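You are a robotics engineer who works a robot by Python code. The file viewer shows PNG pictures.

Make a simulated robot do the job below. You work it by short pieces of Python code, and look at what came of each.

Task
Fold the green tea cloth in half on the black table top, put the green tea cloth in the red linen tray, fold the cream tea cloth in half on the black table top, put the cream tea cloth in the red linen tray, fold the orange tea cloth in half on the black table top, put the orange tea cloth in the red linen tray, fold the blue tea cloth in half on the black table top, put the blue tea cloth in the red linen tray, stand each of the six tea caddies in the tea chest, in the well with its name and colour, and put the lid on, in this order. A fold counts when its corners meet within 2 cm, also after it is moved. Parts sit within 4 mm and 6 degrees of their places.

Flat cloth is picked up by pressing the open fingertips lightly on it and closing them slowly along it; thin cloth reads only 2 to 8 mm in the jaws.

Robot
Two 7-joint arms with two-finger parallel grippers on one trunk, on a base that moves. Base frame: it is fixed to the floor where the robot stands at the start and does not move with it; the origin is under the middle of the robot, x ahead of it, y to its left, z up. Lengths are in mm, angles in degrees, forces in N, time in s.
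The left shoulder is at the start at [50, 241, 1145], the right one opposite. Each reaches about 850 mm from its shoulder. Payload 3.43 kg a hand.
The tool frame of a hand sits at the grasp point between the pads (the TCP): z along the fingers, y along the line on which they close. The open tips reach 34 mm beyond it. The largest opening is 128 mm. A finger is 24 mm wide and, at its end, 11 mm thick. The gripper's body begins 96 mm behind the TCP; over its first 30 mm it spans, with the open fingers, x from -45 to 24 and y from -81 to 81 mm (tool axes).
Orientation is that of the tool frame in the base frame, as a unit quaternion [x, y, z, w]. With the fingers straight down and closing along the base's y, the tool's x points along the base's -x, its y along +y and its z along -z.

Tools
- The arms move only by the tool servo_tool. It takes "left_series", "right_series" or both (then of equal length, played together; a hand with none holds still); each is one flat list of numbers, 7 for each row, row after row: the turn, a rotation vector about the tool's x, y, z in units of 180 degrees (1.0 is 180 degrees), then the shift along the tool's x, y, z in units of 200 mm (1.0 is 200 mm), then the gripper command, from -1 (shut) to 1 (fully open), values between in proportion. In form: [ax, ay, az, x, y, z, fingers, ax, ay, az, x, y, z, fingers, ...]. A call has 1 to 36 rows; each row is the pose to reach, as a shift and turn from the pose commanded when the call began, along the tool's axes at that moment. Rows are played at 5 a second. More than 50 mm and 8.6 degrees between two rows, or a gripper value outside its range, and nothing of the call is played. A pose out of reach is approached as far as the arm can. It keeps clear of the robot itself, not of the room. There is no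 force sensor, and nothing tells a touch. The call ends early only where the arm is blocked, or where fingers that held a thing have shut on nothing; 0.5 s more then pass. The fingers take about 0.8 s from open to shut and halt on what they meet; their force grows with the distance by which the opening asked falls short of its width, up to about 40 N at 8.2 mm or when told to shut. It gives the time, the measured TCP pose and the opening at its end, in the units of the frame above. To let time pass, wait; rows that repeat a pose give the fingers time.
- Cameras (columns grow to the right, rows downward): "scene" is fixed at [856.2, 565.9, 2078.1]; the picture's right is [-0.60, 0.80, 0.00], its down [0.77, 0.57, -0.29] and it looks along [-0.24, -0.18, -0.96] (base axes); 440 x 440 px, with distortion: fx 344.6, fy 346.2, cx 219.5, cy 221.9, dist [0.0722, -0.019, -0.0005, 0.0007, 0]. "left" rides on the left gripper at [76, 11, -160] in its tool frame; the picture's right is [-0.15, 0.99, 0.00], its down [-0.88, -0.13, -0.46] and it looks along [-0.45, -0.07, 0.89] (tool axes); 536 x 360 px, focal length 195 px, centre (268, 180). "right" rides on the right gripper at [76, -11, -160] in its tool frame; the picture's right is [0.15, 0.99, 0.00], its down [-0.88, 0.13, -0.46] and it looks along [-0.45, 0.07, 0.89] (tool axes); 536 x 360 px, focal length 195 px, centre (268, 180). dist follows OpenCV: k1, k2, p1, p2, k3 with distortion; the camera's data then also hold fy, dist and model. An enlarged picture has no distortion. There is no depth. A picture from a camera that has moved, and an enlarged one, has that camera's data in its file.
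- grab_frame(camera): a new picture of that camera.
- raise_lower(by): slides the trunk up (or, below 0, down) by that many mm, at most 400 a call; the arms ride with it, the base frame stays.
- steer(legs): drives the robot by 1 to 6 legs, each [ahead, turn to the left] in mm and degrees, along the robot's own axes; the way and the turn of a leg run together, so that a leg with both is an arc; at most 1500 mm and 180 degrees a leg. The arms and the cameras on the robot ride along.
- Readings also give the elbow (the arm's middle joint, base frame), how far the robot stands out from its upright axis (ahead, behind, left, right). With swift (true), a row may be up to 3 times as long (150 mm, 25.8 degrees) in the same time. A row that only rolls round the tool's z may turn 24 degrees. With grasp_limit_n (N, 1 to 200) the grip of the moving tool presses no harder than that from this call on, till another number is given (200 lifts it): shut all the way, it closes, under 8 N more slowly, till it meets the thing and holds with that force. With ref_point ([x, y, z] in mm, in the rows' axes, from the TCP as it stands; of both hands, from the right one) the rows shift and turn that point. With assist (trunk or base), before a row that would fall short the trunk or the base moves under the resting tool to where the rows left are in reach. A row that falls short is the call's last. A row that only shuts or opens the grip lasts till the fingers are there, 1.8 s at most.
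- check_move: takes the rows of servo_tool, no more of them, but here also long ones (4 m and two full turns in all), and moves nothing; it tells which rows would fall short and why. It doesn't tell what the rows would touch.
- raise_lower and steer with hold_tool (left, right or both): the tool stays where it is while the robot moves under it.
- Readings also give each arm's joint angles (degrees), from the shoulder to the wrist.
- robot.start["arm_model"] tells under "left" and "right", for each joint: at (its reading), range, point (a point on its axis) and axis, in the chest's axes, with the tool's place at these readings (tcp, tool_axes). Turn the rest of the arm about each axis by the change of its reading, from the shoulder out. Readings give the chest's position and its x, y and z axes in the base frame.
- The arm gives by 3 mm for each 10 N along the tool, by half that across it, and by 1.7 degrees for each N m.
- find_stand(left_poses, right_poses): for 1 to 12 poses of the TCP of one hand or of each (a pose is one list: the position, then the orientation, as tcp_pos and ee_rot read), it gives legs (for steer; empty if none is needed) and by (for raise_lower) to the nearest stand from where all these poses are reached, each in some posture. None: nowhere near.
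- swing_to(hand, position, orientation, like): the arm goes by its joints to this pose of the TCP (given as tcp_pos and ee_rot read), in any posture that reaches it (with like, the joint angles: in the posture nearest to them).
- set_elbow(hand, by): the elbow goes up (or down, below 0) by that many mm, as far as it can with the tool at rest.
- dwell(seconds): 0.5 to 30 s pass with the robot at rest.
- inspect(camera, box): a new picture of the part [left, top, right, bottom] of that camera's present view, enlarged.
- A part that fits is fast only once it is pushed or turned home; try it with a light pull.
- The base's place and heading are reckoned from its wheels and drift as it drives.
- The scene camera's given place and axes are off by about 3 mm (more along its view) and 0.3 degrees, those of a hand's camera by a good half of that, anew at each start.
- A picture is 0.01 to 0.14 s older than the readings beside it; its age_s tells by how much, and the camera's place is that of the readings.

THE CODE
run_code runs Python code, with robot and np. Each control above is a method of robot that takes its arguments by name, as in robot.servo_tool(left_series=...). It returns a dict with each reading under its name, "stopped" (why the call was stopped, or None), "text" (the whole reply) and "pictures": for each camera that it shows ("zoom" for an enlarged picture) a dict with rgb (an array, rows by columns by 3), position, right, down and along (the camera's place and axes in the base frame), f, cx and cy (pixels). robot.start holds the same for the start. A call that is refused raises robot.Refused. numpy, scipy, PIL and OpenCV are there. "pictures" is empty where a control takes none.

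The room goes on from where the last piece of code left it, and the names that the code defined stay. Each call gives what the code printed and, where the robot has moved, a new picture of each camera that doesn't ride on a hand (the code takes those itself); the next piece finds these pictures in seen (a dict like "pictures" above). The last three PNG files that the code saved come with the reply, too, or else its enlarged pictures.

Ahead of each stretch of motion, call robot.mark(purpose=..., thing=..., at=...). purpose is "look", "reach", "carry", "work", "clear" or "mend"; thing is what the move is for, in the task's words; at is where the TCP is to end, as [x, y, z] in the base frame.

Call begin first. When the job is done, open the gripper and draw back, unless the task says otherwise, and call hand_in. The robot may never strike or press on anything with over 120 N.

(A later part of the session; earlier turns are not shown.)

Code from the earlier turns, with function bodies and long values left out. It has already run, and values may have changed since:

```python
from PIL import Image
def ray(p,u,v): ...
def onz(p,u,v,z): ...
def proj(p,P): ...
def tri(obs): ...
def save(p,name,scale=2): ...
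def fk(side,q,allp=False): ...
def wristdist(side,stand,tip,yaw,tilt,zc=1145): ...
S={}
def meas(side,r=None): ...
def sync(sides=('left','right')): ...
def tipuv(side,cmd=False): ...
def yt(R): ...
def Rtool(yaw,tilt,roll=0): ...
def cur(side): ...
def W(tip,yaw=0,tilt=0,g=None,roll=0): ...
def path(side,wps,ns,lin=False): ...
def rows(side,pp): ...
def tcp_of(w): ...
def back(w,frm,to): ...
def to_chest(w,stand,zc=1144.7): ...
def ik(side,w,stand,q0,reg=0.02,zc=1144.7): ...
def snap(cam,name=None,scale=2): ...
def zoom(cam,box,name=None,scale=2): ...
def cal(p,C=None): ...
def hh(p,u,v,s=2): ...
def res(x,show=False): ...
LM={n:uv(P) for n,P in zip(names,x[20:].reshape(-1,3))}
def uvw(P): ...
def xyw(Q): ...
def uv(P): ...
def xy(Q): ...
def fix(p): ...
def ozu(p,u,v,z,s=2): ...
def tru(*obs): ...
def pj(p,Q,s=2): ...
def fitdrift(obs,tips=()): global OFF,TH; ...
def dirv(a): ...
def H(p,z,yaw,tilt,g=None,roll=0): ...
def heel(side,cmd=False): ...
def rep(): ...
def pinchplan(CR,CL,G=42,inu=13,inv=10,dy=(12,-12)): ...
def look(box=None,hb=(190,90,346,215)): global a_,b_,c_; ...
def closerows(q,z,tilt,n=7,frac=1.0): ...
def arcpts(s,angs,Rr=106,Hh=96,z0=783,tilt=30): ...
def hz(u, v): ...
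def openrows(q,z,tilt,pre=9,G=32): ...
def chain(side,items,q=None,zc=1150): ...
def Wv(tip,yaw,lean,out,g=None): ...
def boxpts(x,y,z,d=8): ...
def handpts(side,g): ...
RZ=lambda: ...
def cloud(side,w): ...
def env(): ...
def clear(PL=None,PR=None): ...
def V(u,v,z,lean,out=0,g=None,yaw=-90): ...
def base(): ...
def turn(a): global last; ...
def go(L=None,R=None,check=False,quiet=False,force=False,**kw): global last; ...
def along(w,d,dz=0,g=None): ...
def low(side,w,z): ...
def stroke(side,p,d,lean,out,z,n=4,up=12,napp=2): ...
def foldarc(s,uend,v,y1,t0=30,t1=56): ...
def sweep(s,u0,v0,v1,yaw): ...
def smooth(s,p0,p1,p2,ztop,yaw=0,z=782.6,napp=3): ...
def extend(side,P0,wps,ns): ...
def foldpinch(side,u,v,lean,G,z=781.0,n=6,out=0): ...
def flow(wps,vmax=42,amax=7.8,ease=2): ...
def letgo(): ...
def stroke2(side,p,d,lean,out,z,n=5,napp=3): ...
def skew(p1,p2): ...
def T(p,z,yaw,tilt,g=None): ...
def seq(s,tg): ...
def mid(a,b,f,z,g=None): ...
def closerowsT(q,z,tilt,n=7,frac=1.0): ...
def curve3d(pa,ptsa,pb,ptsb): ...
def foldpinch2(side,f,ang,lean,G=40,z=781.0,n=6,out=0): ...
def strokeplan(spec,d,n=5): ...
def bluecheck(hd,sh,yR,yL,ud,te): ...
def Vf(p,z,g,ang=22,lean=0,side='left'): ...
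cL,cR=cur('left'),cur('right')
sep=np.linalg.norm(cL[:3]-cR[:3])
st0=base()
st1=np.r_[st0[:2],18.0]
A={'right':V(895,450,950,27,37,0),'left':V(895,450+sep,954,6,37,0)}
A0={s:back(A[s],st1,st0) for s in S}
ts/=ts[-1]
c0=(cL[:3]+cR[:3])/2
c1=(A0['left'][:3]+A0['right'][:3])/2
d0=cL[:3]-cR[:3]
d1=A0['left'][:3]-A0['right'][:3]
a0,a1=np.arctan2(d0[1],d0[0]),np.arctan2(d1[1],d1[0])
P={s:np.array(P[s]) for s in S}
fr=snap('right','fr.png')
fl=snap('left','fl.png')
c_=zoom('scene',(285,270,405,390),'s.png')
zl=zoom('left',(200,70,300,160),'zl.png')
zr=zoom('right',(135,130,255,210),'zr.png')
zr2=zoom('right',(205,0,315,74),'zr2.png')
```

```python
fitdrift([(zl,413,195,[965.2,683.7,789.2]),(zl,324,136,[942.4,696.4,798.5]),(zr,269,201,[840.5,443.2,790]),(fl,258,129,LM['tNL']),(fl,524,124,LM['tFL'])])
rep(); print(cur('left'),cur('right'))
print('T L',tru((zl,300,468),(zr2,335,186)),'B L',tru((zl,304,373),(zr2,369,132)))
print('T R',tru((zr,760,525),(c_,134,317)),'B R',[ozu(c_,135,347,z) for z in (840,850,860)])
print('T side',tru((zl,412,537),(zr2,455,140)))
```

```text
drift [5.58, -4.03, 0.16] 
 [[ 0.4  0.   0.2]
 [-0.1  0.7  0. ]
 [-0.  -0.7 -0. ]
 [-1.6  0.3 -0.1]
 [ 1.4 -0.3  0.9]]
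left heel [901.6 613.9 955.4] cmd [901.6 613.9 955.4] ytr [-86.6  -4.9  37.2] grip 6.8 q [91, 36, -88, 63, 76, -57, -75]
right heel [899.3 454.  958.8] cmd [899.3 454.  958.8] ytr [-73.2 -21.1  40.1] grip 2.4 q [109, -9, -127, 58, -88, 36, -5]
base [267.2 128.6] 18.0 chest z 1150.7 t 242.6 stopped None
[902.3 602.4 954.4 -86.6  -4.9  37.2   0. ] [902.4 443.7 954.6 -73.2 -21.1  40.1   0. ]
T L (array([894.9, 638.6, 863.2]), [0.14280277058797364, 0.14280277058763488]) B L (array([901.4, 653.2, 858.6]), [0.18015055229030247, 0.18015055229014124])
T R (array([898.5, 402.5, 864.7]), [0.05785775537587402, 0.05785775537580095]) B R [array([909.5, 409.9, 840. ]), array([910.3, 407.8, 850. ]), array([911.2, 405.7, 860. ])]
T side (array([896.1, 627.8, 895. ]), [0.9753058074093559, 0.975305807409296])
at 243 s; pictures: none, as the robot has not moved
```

```python
vR,vL=486,644.7
wR=[V(950,vR-8,936,31,50,0),V(982,vR,903,36,58,0),V(982,vR,874,36,59,0),V(967,vR,862,36,58,0),V(942,vR,853,34,56,0),V(915,vR,840,32,54,0),V(892,vR,818,30,51,0)]
wL=[V(952,vL-8,939,9,50,0),V(986,vL,908,11,58,0),V(986,vL,878,11,59,0),V(970,vL,866,10,58,0),V(945,vL,858,8,56,0),V(918,vL,846,7,54,0),V(894,vL,826,6,51,0)]
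P=flow({'right':wR,'left':wL},vmax=22,amax=5)
print(len(P['left'])); clear(P['left'],P['right']); print('sep',np.linalg.norm(P['left'][:,:3]-P['right'][:,:3],axis=1).round(1)); go(L=P['left'],R=P['right'],check=True)
```

```text
13
min hand-hand, left-room, right-room, lowest z: [ 87.2  32.6  18.3 810.6] rows [ 0 12 12 12]
sep [158.7 158.7 158.7 158.7 158.7 158.8 158.8 158.7 158.7 158.7 158.7 158.7
 158.8]
left 13 rows, max step [21.8  4.8]
right 13 rows, max step [21.8  5. ]
every row is in reach
at 243 s; pictures: scene
```

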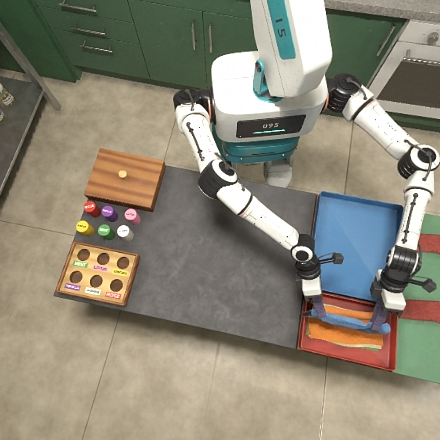

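```python
P=flow({'right':wR,'left':wL},vmax=18,amax=4.5)
robot.mark(purpose='carry',thing='blue tea cloth',at=tcp_of(P['right'][-1]))
go(L=P['left'],R=P['right']); look((295,280,405,380),hb=(150,60,386,250))
```

```text
left heel [892.7 656.6 828. ] cmd [893.1 656.1 828. ] ytr [-85.2  -4.   51. ] grip 2.4 q [73, 44, -90, 67, 57, -26, -63]
right heel [886.8 496.1 827.4] cmd [887.5 496.  827.4] ytr [-65.9 -18.5  54.7] grip 2.4 q [80, -14, -117, 47, -146, 38, 20]
base [267.3 128.6] 18.0 chest z 1150.6 t 247.1 stopped None
at 247 s; pictures: scene, rl.png, s.png
```

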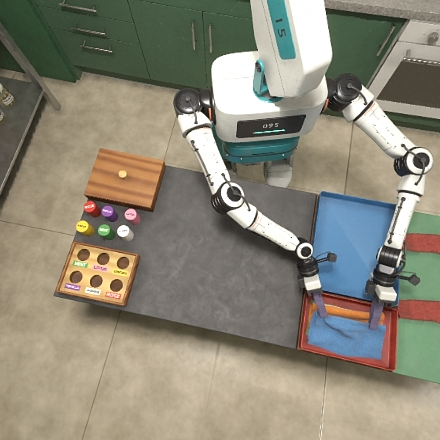

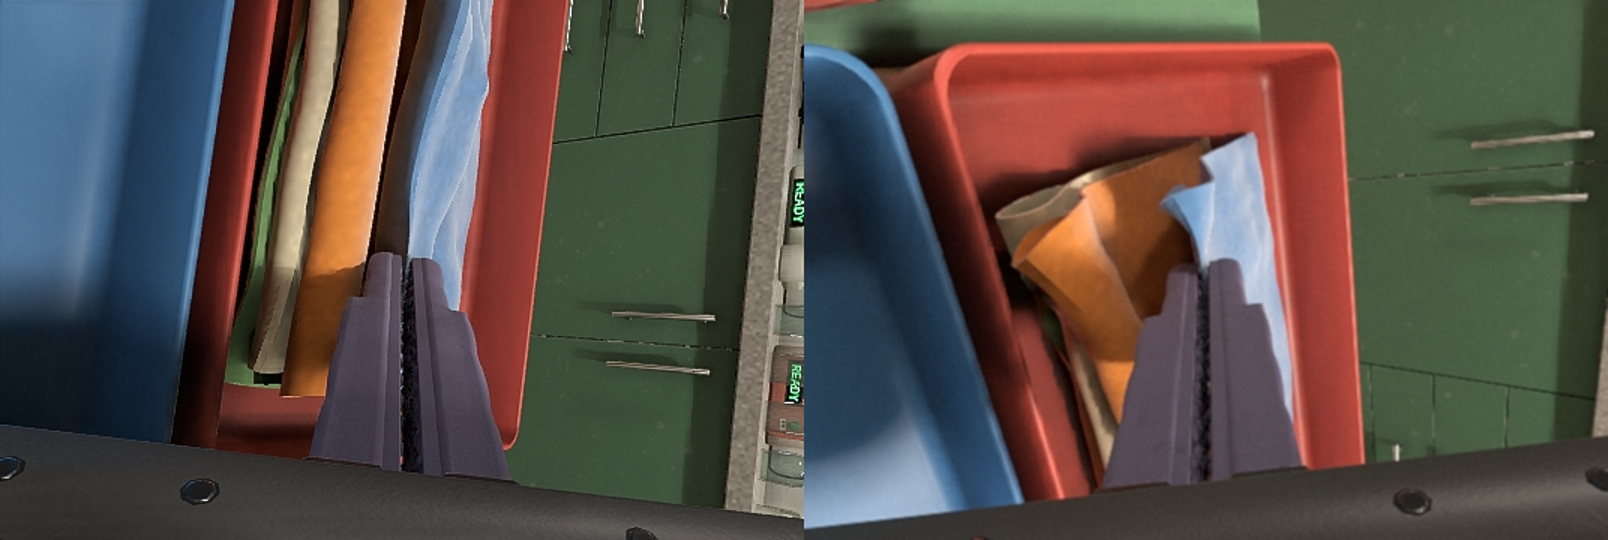

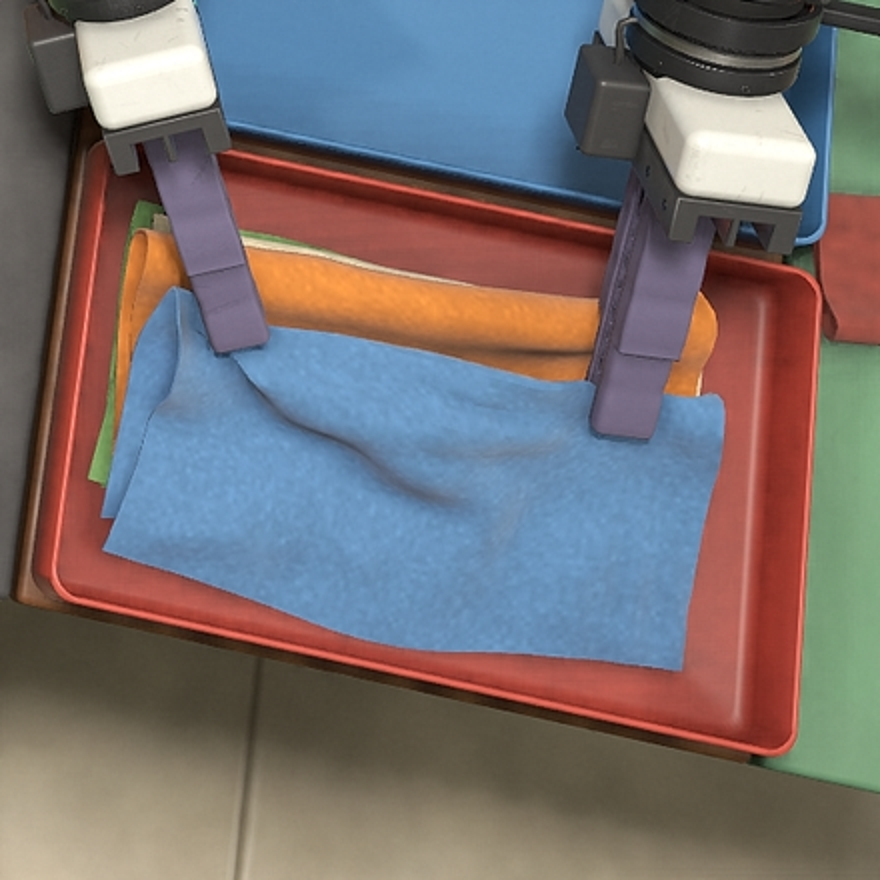

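```python
P={s:path(s,[along(cur(s),0,2,16),along(cur(s),-14,4,16),along(cur(s),-34,9,16),along(cur(s),-37,22,12)],[1,2,2,1]) for s in S}
clear(P['left'],P['right'])
robot.mark(purpose='clear',thing='blue tea cloth',at=tcp_of(P['right'][-1]))
go(L=P['left'],R=P['right']); look((295,280,405,380),hb=(150,60,386,250)); zl=zoom('left',(235,90,315,144),'zl.png')
```

```text
min hand-hand, left-room, right-room, lowest z: [ 98.7  26.1  20.1 806.4] rows [0 0 0 0]
left heel [864.2 652.5 873. ] cmd [864.5 652.3 873.1] ytr [-85.2  -4.1  51.1] grip 12.4 q [77, 51, -90, 80, 55, -32, -58]
right heel [863.  477.4 870.1] cmd [862.6 477.5 869.5] ytr [-65.9 -18.5  55. ] grip 12.4 q [88, -7, -116, 65, -147, 46, 25]
base [267.3 128.6] 18.0 chest z 1150.6 t 248.9 stopped None
at 249 s; pictures: scene, rl.png, s.png, zl.png
```

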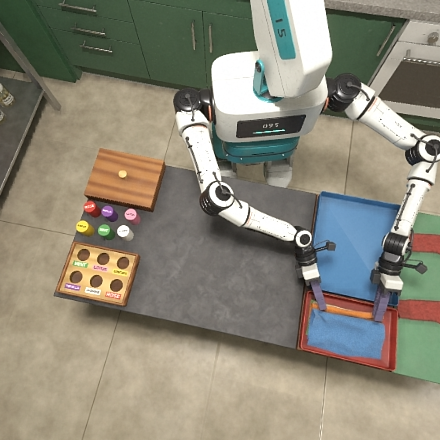

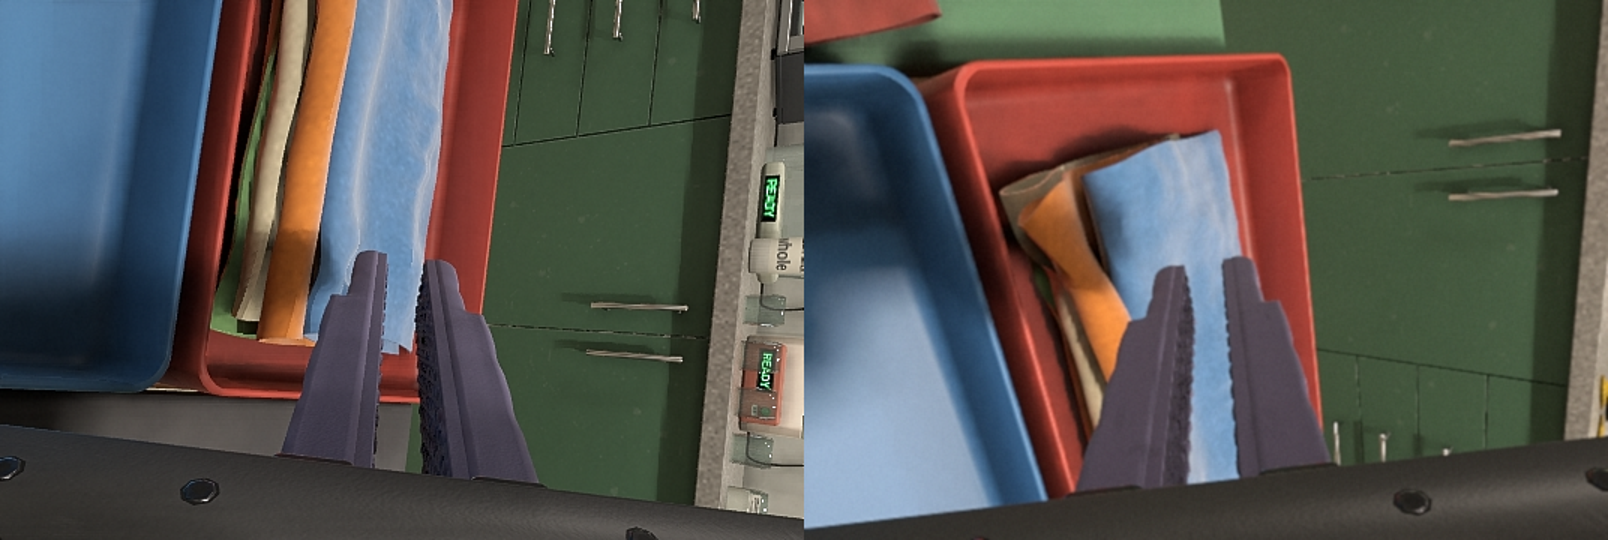

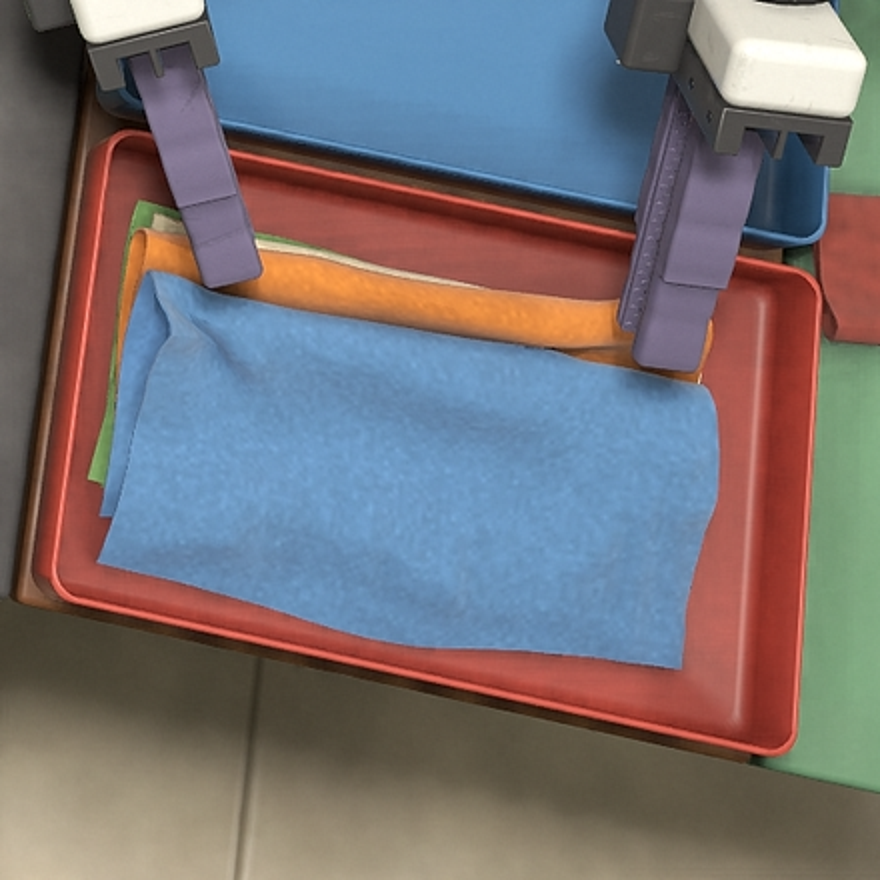

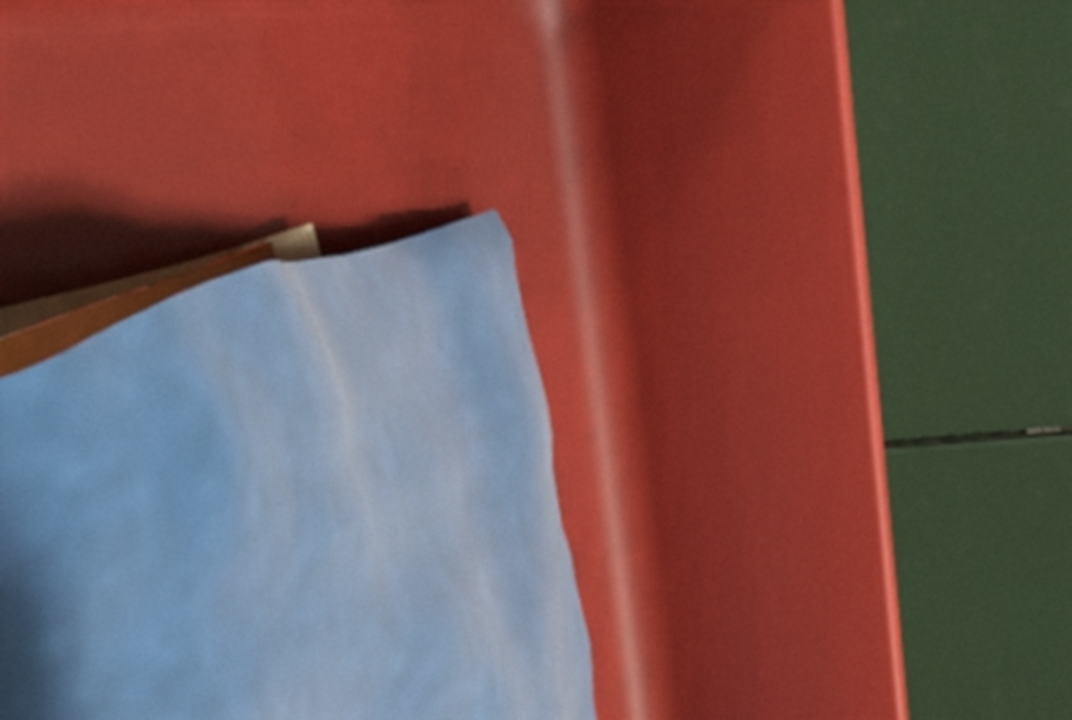

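```python
print('top R',ozu(c_,97,563,790),'bot R',ozu(c_,100,517,793),'top L',tru((zl,496,209),(c_,682,668)))
for spec in [{'left':(940,670,8,46,791.0),'right':(920,490,33,48,791.5)},{'left':(940,670,8,46,791.0),'right':(926,494,35,49,791.5)},{'left':(946,670,9,47,791.0),'right':(914,490,33,46,791.5)}]:
    P=strokeplan(spec,{'left':(-12,-7),'right':(-12,-2)},n=4); clear(P['left'],P['right']); go(L=P['left'],R=P['right'],check=True)
```

```text
top R [995.5 445.7 790. ] bot R [976.7 443.8 793. ] top L (array([987. , 695.2, 788.3]), [0.023984549199844597, 0.023984549199978923])
min hand-hand, left-room, right-room, lowest z: [109.6  16.4   5.2 791. ] rows [11  8  8  7]
left 12 rows, max step [26.1  1.3]
right 12 rows, max step [20.2  1. ]
every row is in reach
min hand-hand, left-room, right-room, lowest z: [113.6  16.4   2.4 791. ] rows [11  8  8  7]
left 12 rows, max step [26.1  1.3]
right 12 rows, max step [20.7  1.3]
every row is in reach
min hand-hand, left-room, right-room, lowest z: [102.4  13.8   9.3 791. ] rows [11 10  8  7]
left 12 rows, max step [26.8  1.2]
right 12 rows, max step [19.9  1.4]
every row is in reach
at 249 s; pictures: scene
```

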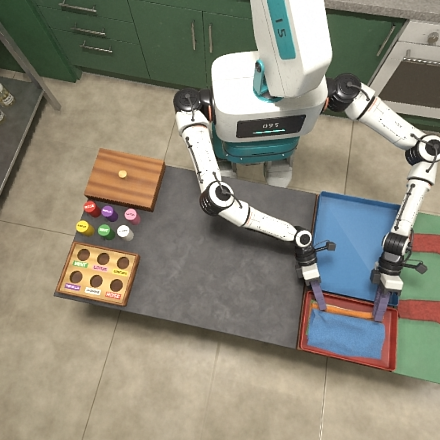

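```python
P=strokeplan({'left':(942,670,8,46,791.0),'right':(914,490,33,46,791.5)},{'left':(-12,-6),'right':(-12,-1)},n=4)
robot.mark(purpose='work',thing='blue tea cloth',at=tcp_of(P['right'][-1]))
go(L=P['left'],R=P['right']); look((295,280,405,380),hb=(150,60,386,250))
```

```text
left heel [929.1 675.5 802.6] cmd [928.8 675.4 801.9] ytr [-84.3  -5.6  46.3] grip 0.0 q [73, 30, -88, 42, 76, -29, -86]
right heel [897.5 499.1 809.7] cmd [897.5 498.6 809. ] ytr [-64.9 -22.2  51.2] grip 0.0 q [78, -14, -116, 39, -138, 28, 11]
base [267.2 128.6] 18.0 chest z 1150.7 t 251.6 stopped None
at 252 s; pictures: scene, rl.png, s.png
```

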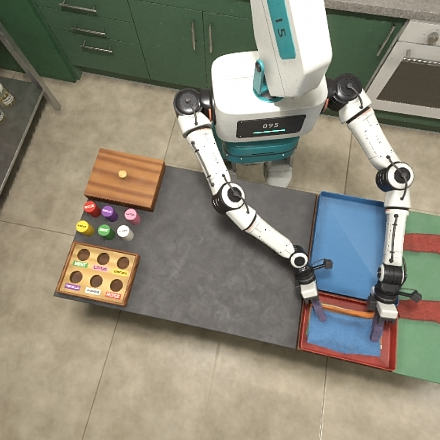

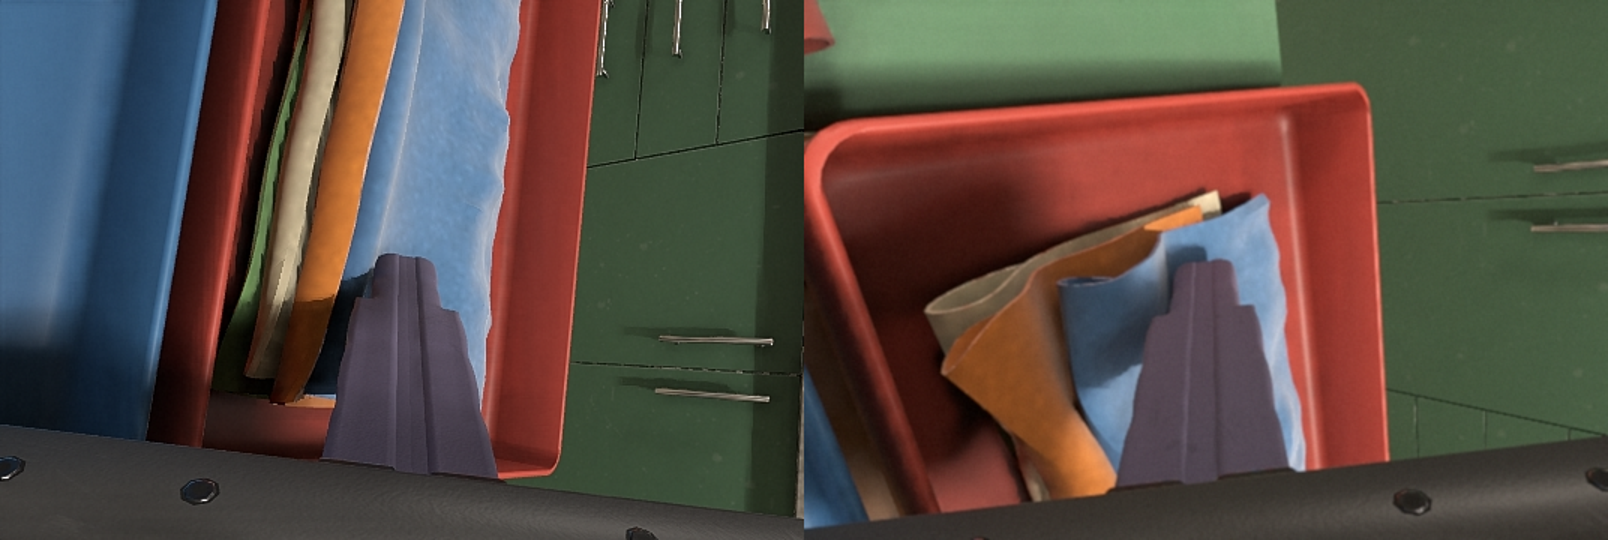

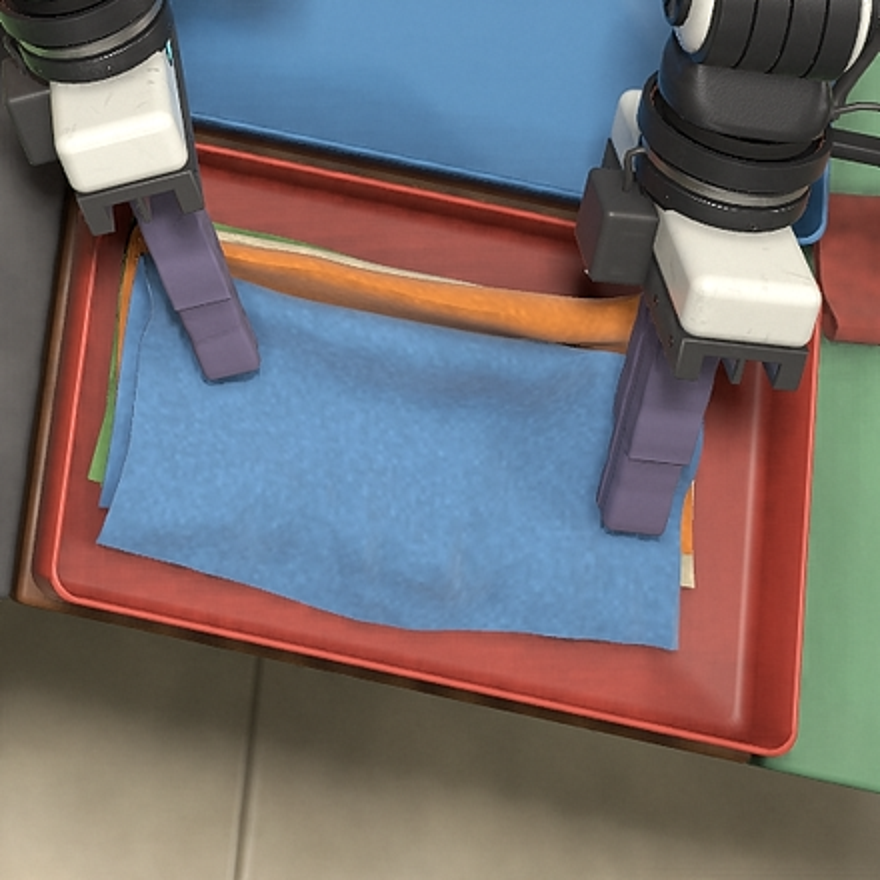

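```python
d={'left':np.array([-11,-4,0,0,0,0,0.]),'right':np.array([-9,0,0,0,0,0,0.])}; up={'left':.7,'right':1.0}
P={s:np.array([cur(s)+d[s]*k/4+[0,0,up[s],0,0,0,0] for k in (1,2,3,4)]) for s in S}; clear(P['left'],P['right'])
robot.mark(purpose='work',thing='blue tea cloth',at=tcp_of(P['left'][-1]))
go(L=P['left'],R=P['right']); zs2=zoom('scene',(298,324,326,352),'zs2.png'); zs=zoom('scene',(366,335,396,365),'zs.png'); zl=zoom('left',(225,105,315,165),'zl.png')
```

```text
min hand-hand, left-room, right-room, lowest z: [104.4  19.3  10.3 791.7] rows [3 0 3 0]
left heel [918.  671.4 803. ] cmd [917.8 671.4 802.6] ytr [-84.3  -5.6  46.3] grip 0.0 q [74, 33, -92, 49, 72, -28, -79]
right heel [888.2 498.9 810.1] cmd [888.5 498.6 810. ] ytr [-64.9 -22.2  51.2] grip 0.0 q [78, -13, -116, 43, -141, 30, 15]
base [267.2 128.6] 18.0 chest z 1151.1 t 252.9 stopped None
at 253 s; pictures: scene, zs2.png, zs.png, zl.png
```

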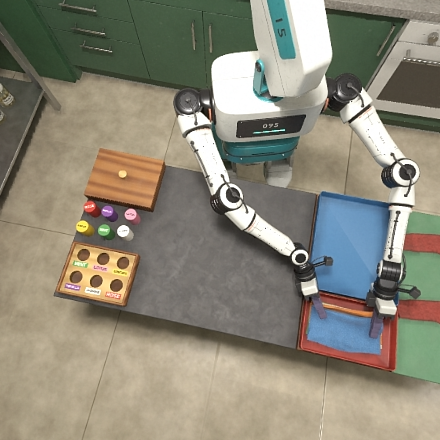

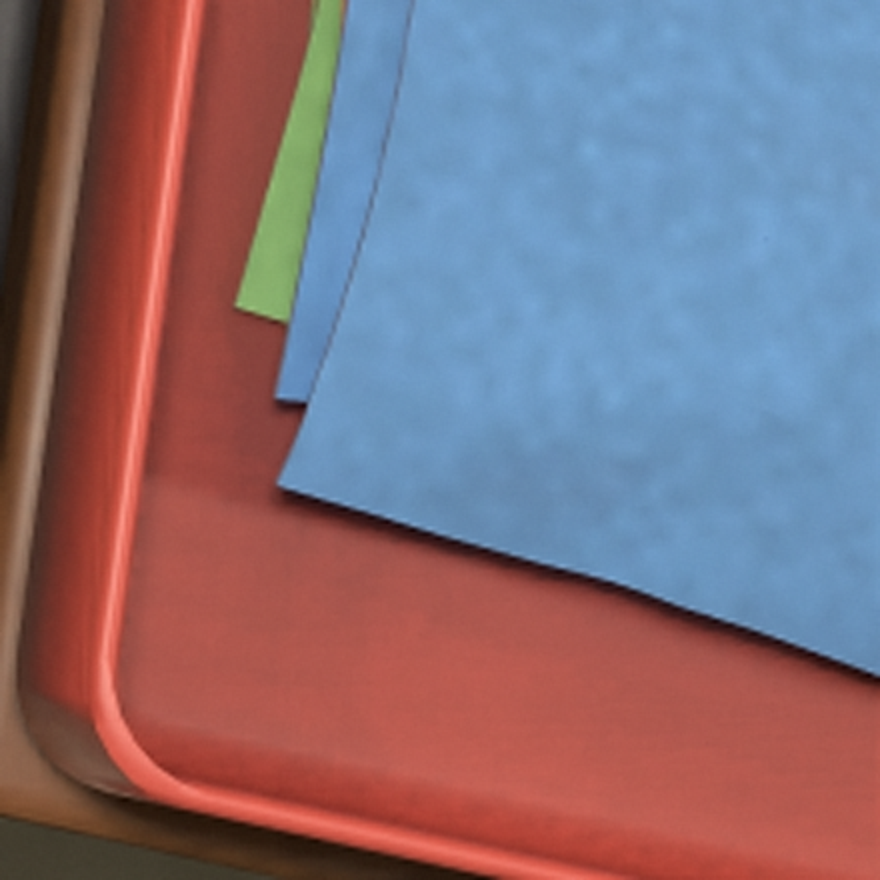

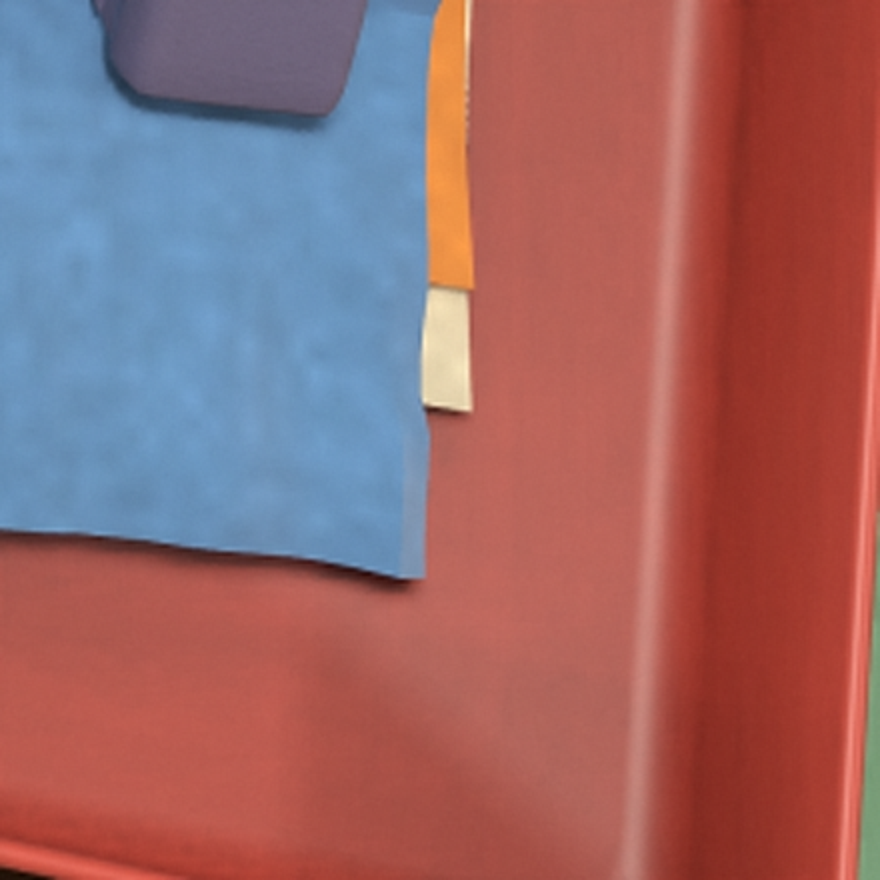

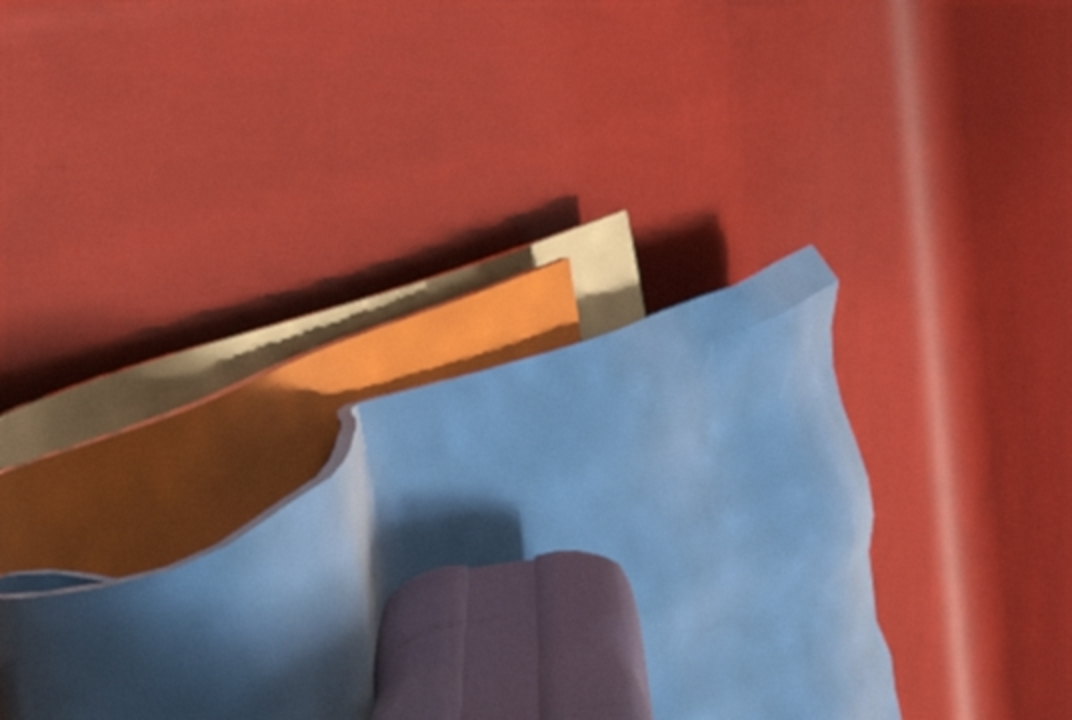

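```python
print('top L',tru((zl,811,246),(zs,425,579)),'orange top L',tru((zl,568,258),(zs,474,289)),'cream',tru((zl,626,210),(zs,472,411)))
print('R',ozu(zs2,277,486,791),ozu(zs2,275,400,793))
P=np.array([cur('left')+np.array([-9,-3,0,0,0,0,0.])*k/3 for k in (1,2,3)])
robot.mark(purpose='work',thing='blue tea cloth',at=tcp_of(P[-1]))
go(L=P); c_=zoom('scene',(295,280,405,380),'s.png'); zs=zoom('scene',(366,335,396,365),'zs.png'); zl=zoom('left',(225,105,315,165),'zl.png')
```

```text
top L (array([973.1, 690.1, 795.8]), [0.20983278985419823, 0.2098327898540009]) orange top L (array([939.8, 694.1, 794.2]), [0.24545005253556765, 0.24545005253532212]) cream (array([953.2, 696.8, 789.7]), [0.1798824598955235, 0.17988245989559615])
R [978.  443.5 791. ] [969.1 441.7 793. ]
left heel [909.4 668.6 803.3] cmd [908.8 668.4 802.6] ytr [-84.3  -5.6  46.3] grip 0.0 q [74, 36, -92, 53, 69, -28, -74]
right heel [888.4 498.8 810.1] cmd [888.5 498.6 810. ] ytr [-64.9 -22.2  51.2] grip 0.0 q [78, -13, -116, 43, -141, 30, 15]
base [267.3 128.6] 18.0 chest z 1151.1 t 254.0 stopped None
at 254 s; pictures: scene, s.png, zs.png, zl.png
```

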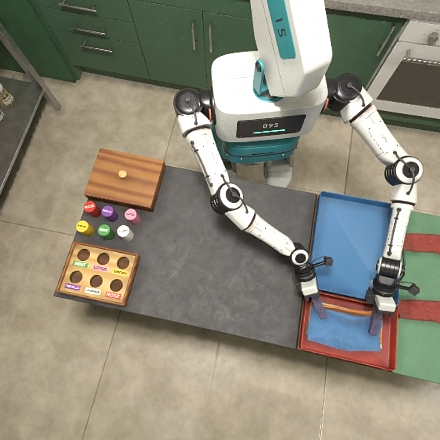

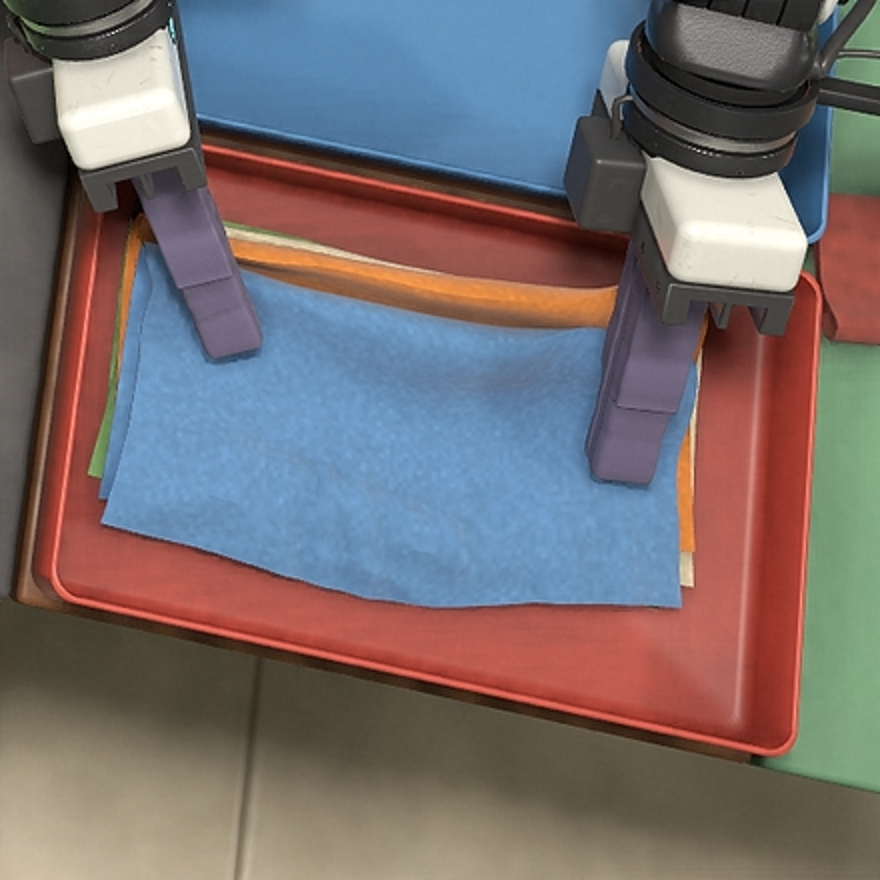

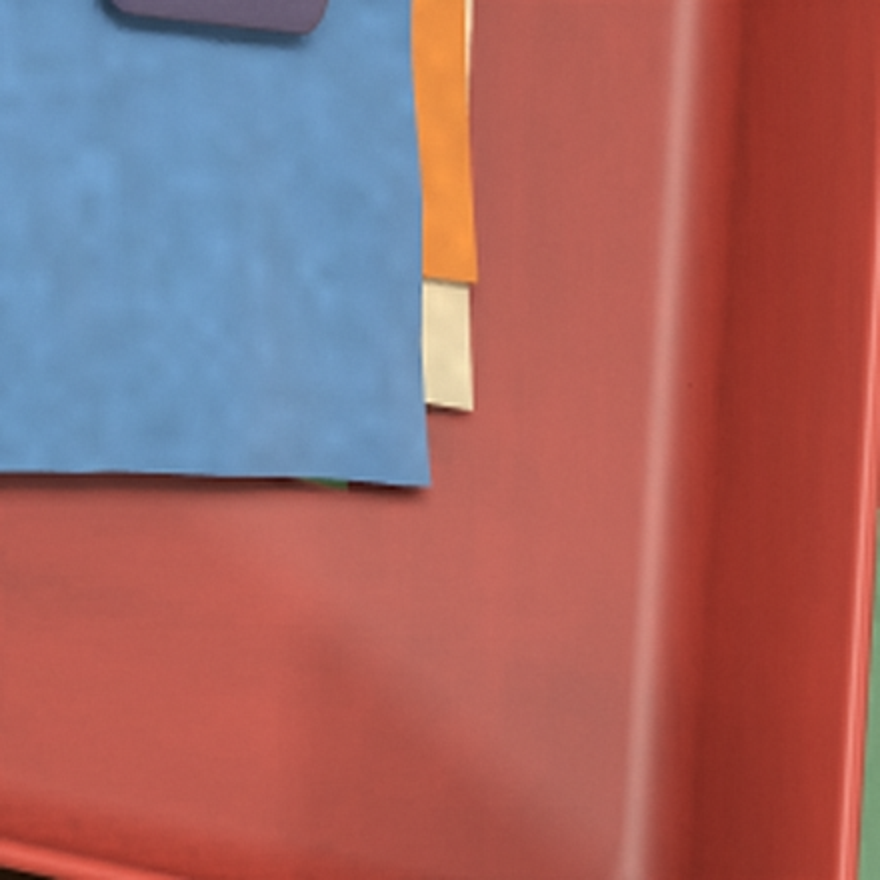

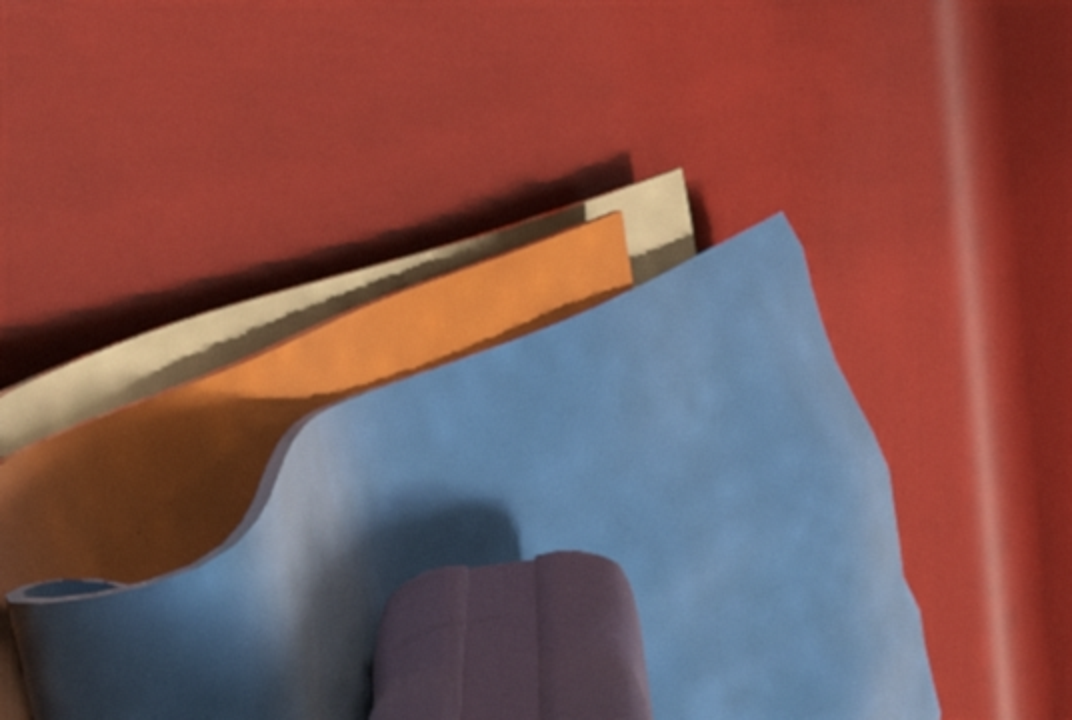

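```python
cL=cur('left')
for (u,v,lean,out) in [(950,676,9,48),(953,676,10,49),(956,676,11,50)]:
    a=low('left',V(u,v,800,lean,out,0),790.0); b=a+[-3,-18,0,0,0,0,0]
    P=np.vstack([path('left',[cL+[1,0,16,0,0,0,0],a+[-4,0,20,0,0,0,0],a],[2,2,3]),[a+(b-a)*k/5 for k in range(1,6)]])
    go(L=P,check=True); clear(P,None); cl=cloud('left',a); print(cl[cl[:,2]<791.8].round(1).tolist())
zs=zoom('scene',(362,312,398,360),'zs.png')
im=zs['rgb'].astype(float); g=im[...,2]; lo,hi=np.percentile(g[(im[...,2]>im[...,0]+40)],[2,98]); Image.fromarray(np.clip((g-lo)/(hi-lo)*255,0,255).astype(np.uint8)).resize((880,880),Image.BICUBIC).save('enh.png')
```

```text
left 12 rows, max step [19.8  1.1]
every row is in reach
min hand-hand, left-room, right-room, lowest z: [ 93.   10.6  10.3 790. ] rows [11  6  0  6]
[[943.4, 664.1, 790.0], [942.7, 670.1, 790.6], [942.0, 676.0, 791.3]]
left 12 rows, max step [20.9  1.8]
every row is in reach
min hand-hand, left-room, right-room, lowest z: [ 87.4   7.9  10.3 790. ] rows [11  7  0  6]
[[946.7, 664.2, 790.0], [945.9, 670.1, 790.7], [945.1, 676.0, 791.4]]
left 12 rows, max step [22.   2.5]
every row is in reach
min hand-hand, left-room, right-room, lowest z: [ 81.9   5.3  10.3 790. ] rows [11 10  0  6]
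[[950.0, 664.2, 790.0], [949.2, 670.1, 790.7], [948.3, 676.0, 791.5]]
at 254 s; pictures: scene, zs.png, enh.png
```

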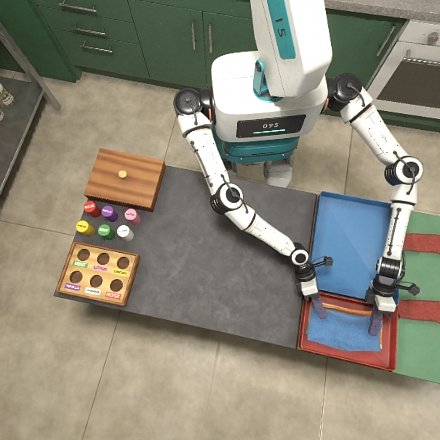

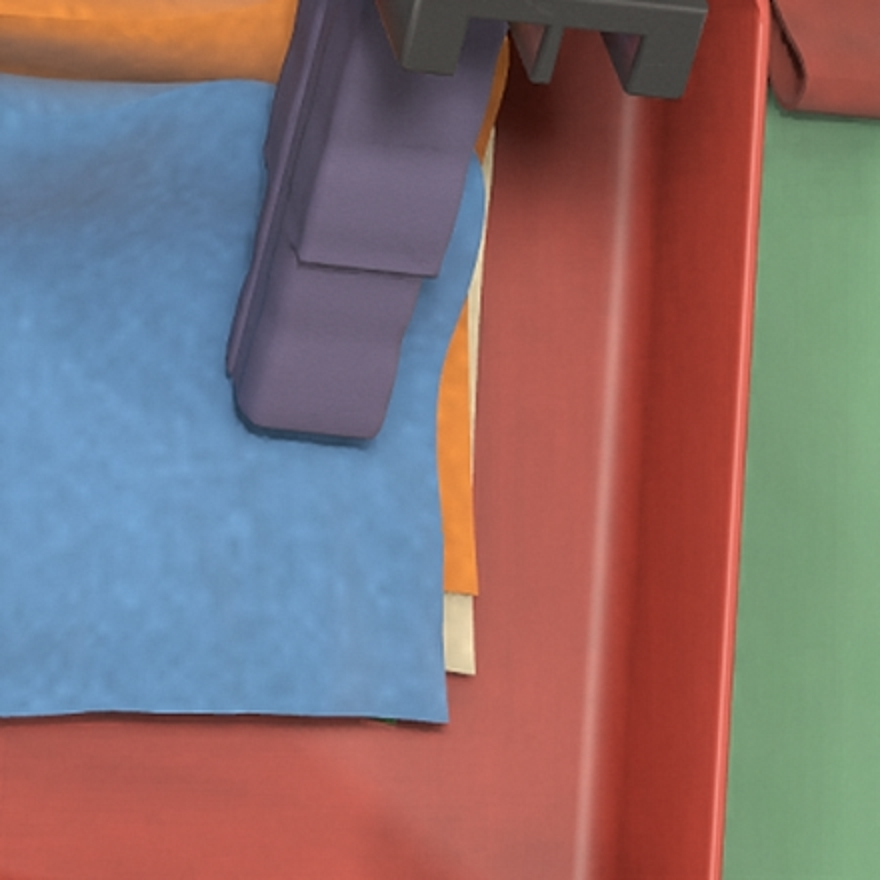

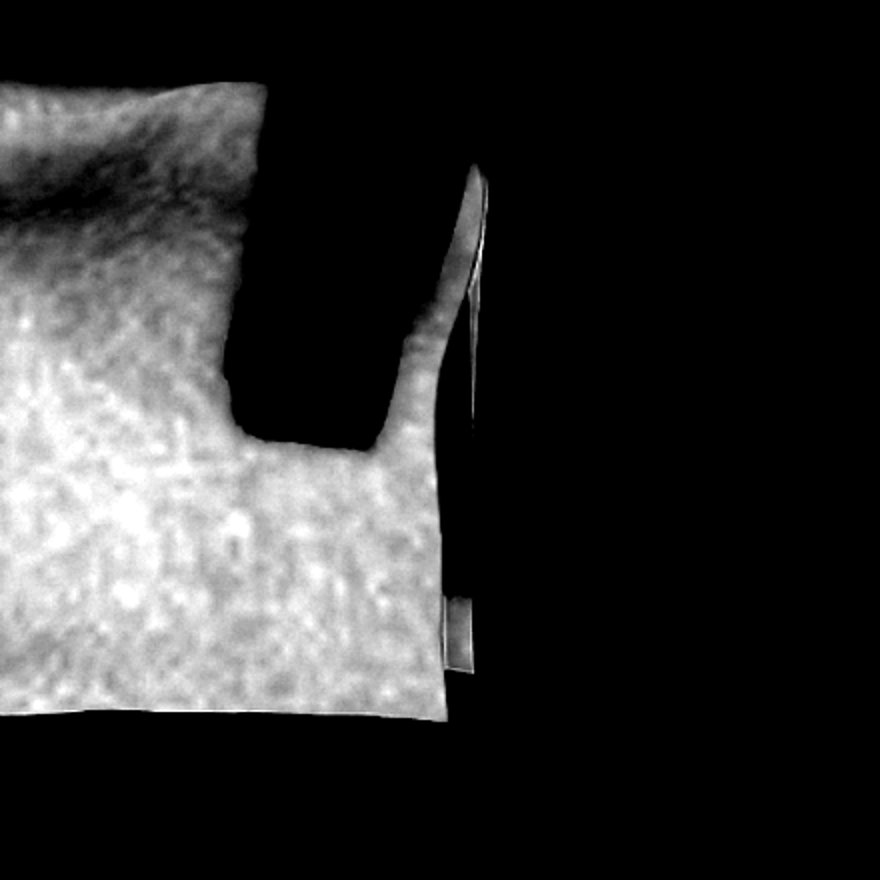

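```python
a=low('left',V(953,679,800,10,49,0),790.2); b=a+[-4,-16,0,0,0,0,0]
P=np.vstack([path('left',[cL+[1,0,16,0,0,0,0],a+[-4,0,20,0,0,0,0],a],[2,2,3]),[a+(b-a)*k/5 for k in range(1,6)]])
robot.mark(purpose='mend',thing='blue tea cloth',at=tcp_of(P[-1]))
go(L=P); c_=zoom('scene',(295,280,405,380),'s.png'); zs=zoom('scene',(366,335,396,365),'zs.png'); zl=zoom('left',(215,105,305,165),'zl.png')
```

```text
left heel [948.2 674.9 802.5] cmd [947.5 674.3 801.9] ytr [-82.5  -6.7  49.6] grip 0.0 q [72, 26, -89, 36, 73, -24, -83]
right heel [888.3 498.7 810.2] cmd [888.5 498.6 810. ] ytr [-64.9 -22.2  51.2] grip 0.0 q [78, -13, -116, 43, -141, 30, 15]
base [267.2 128.6] 18.0 chest z 1151.1 t 256.8 stopped None
at 257 s; pictures: scene, s.png, zs.png, zl.png
```

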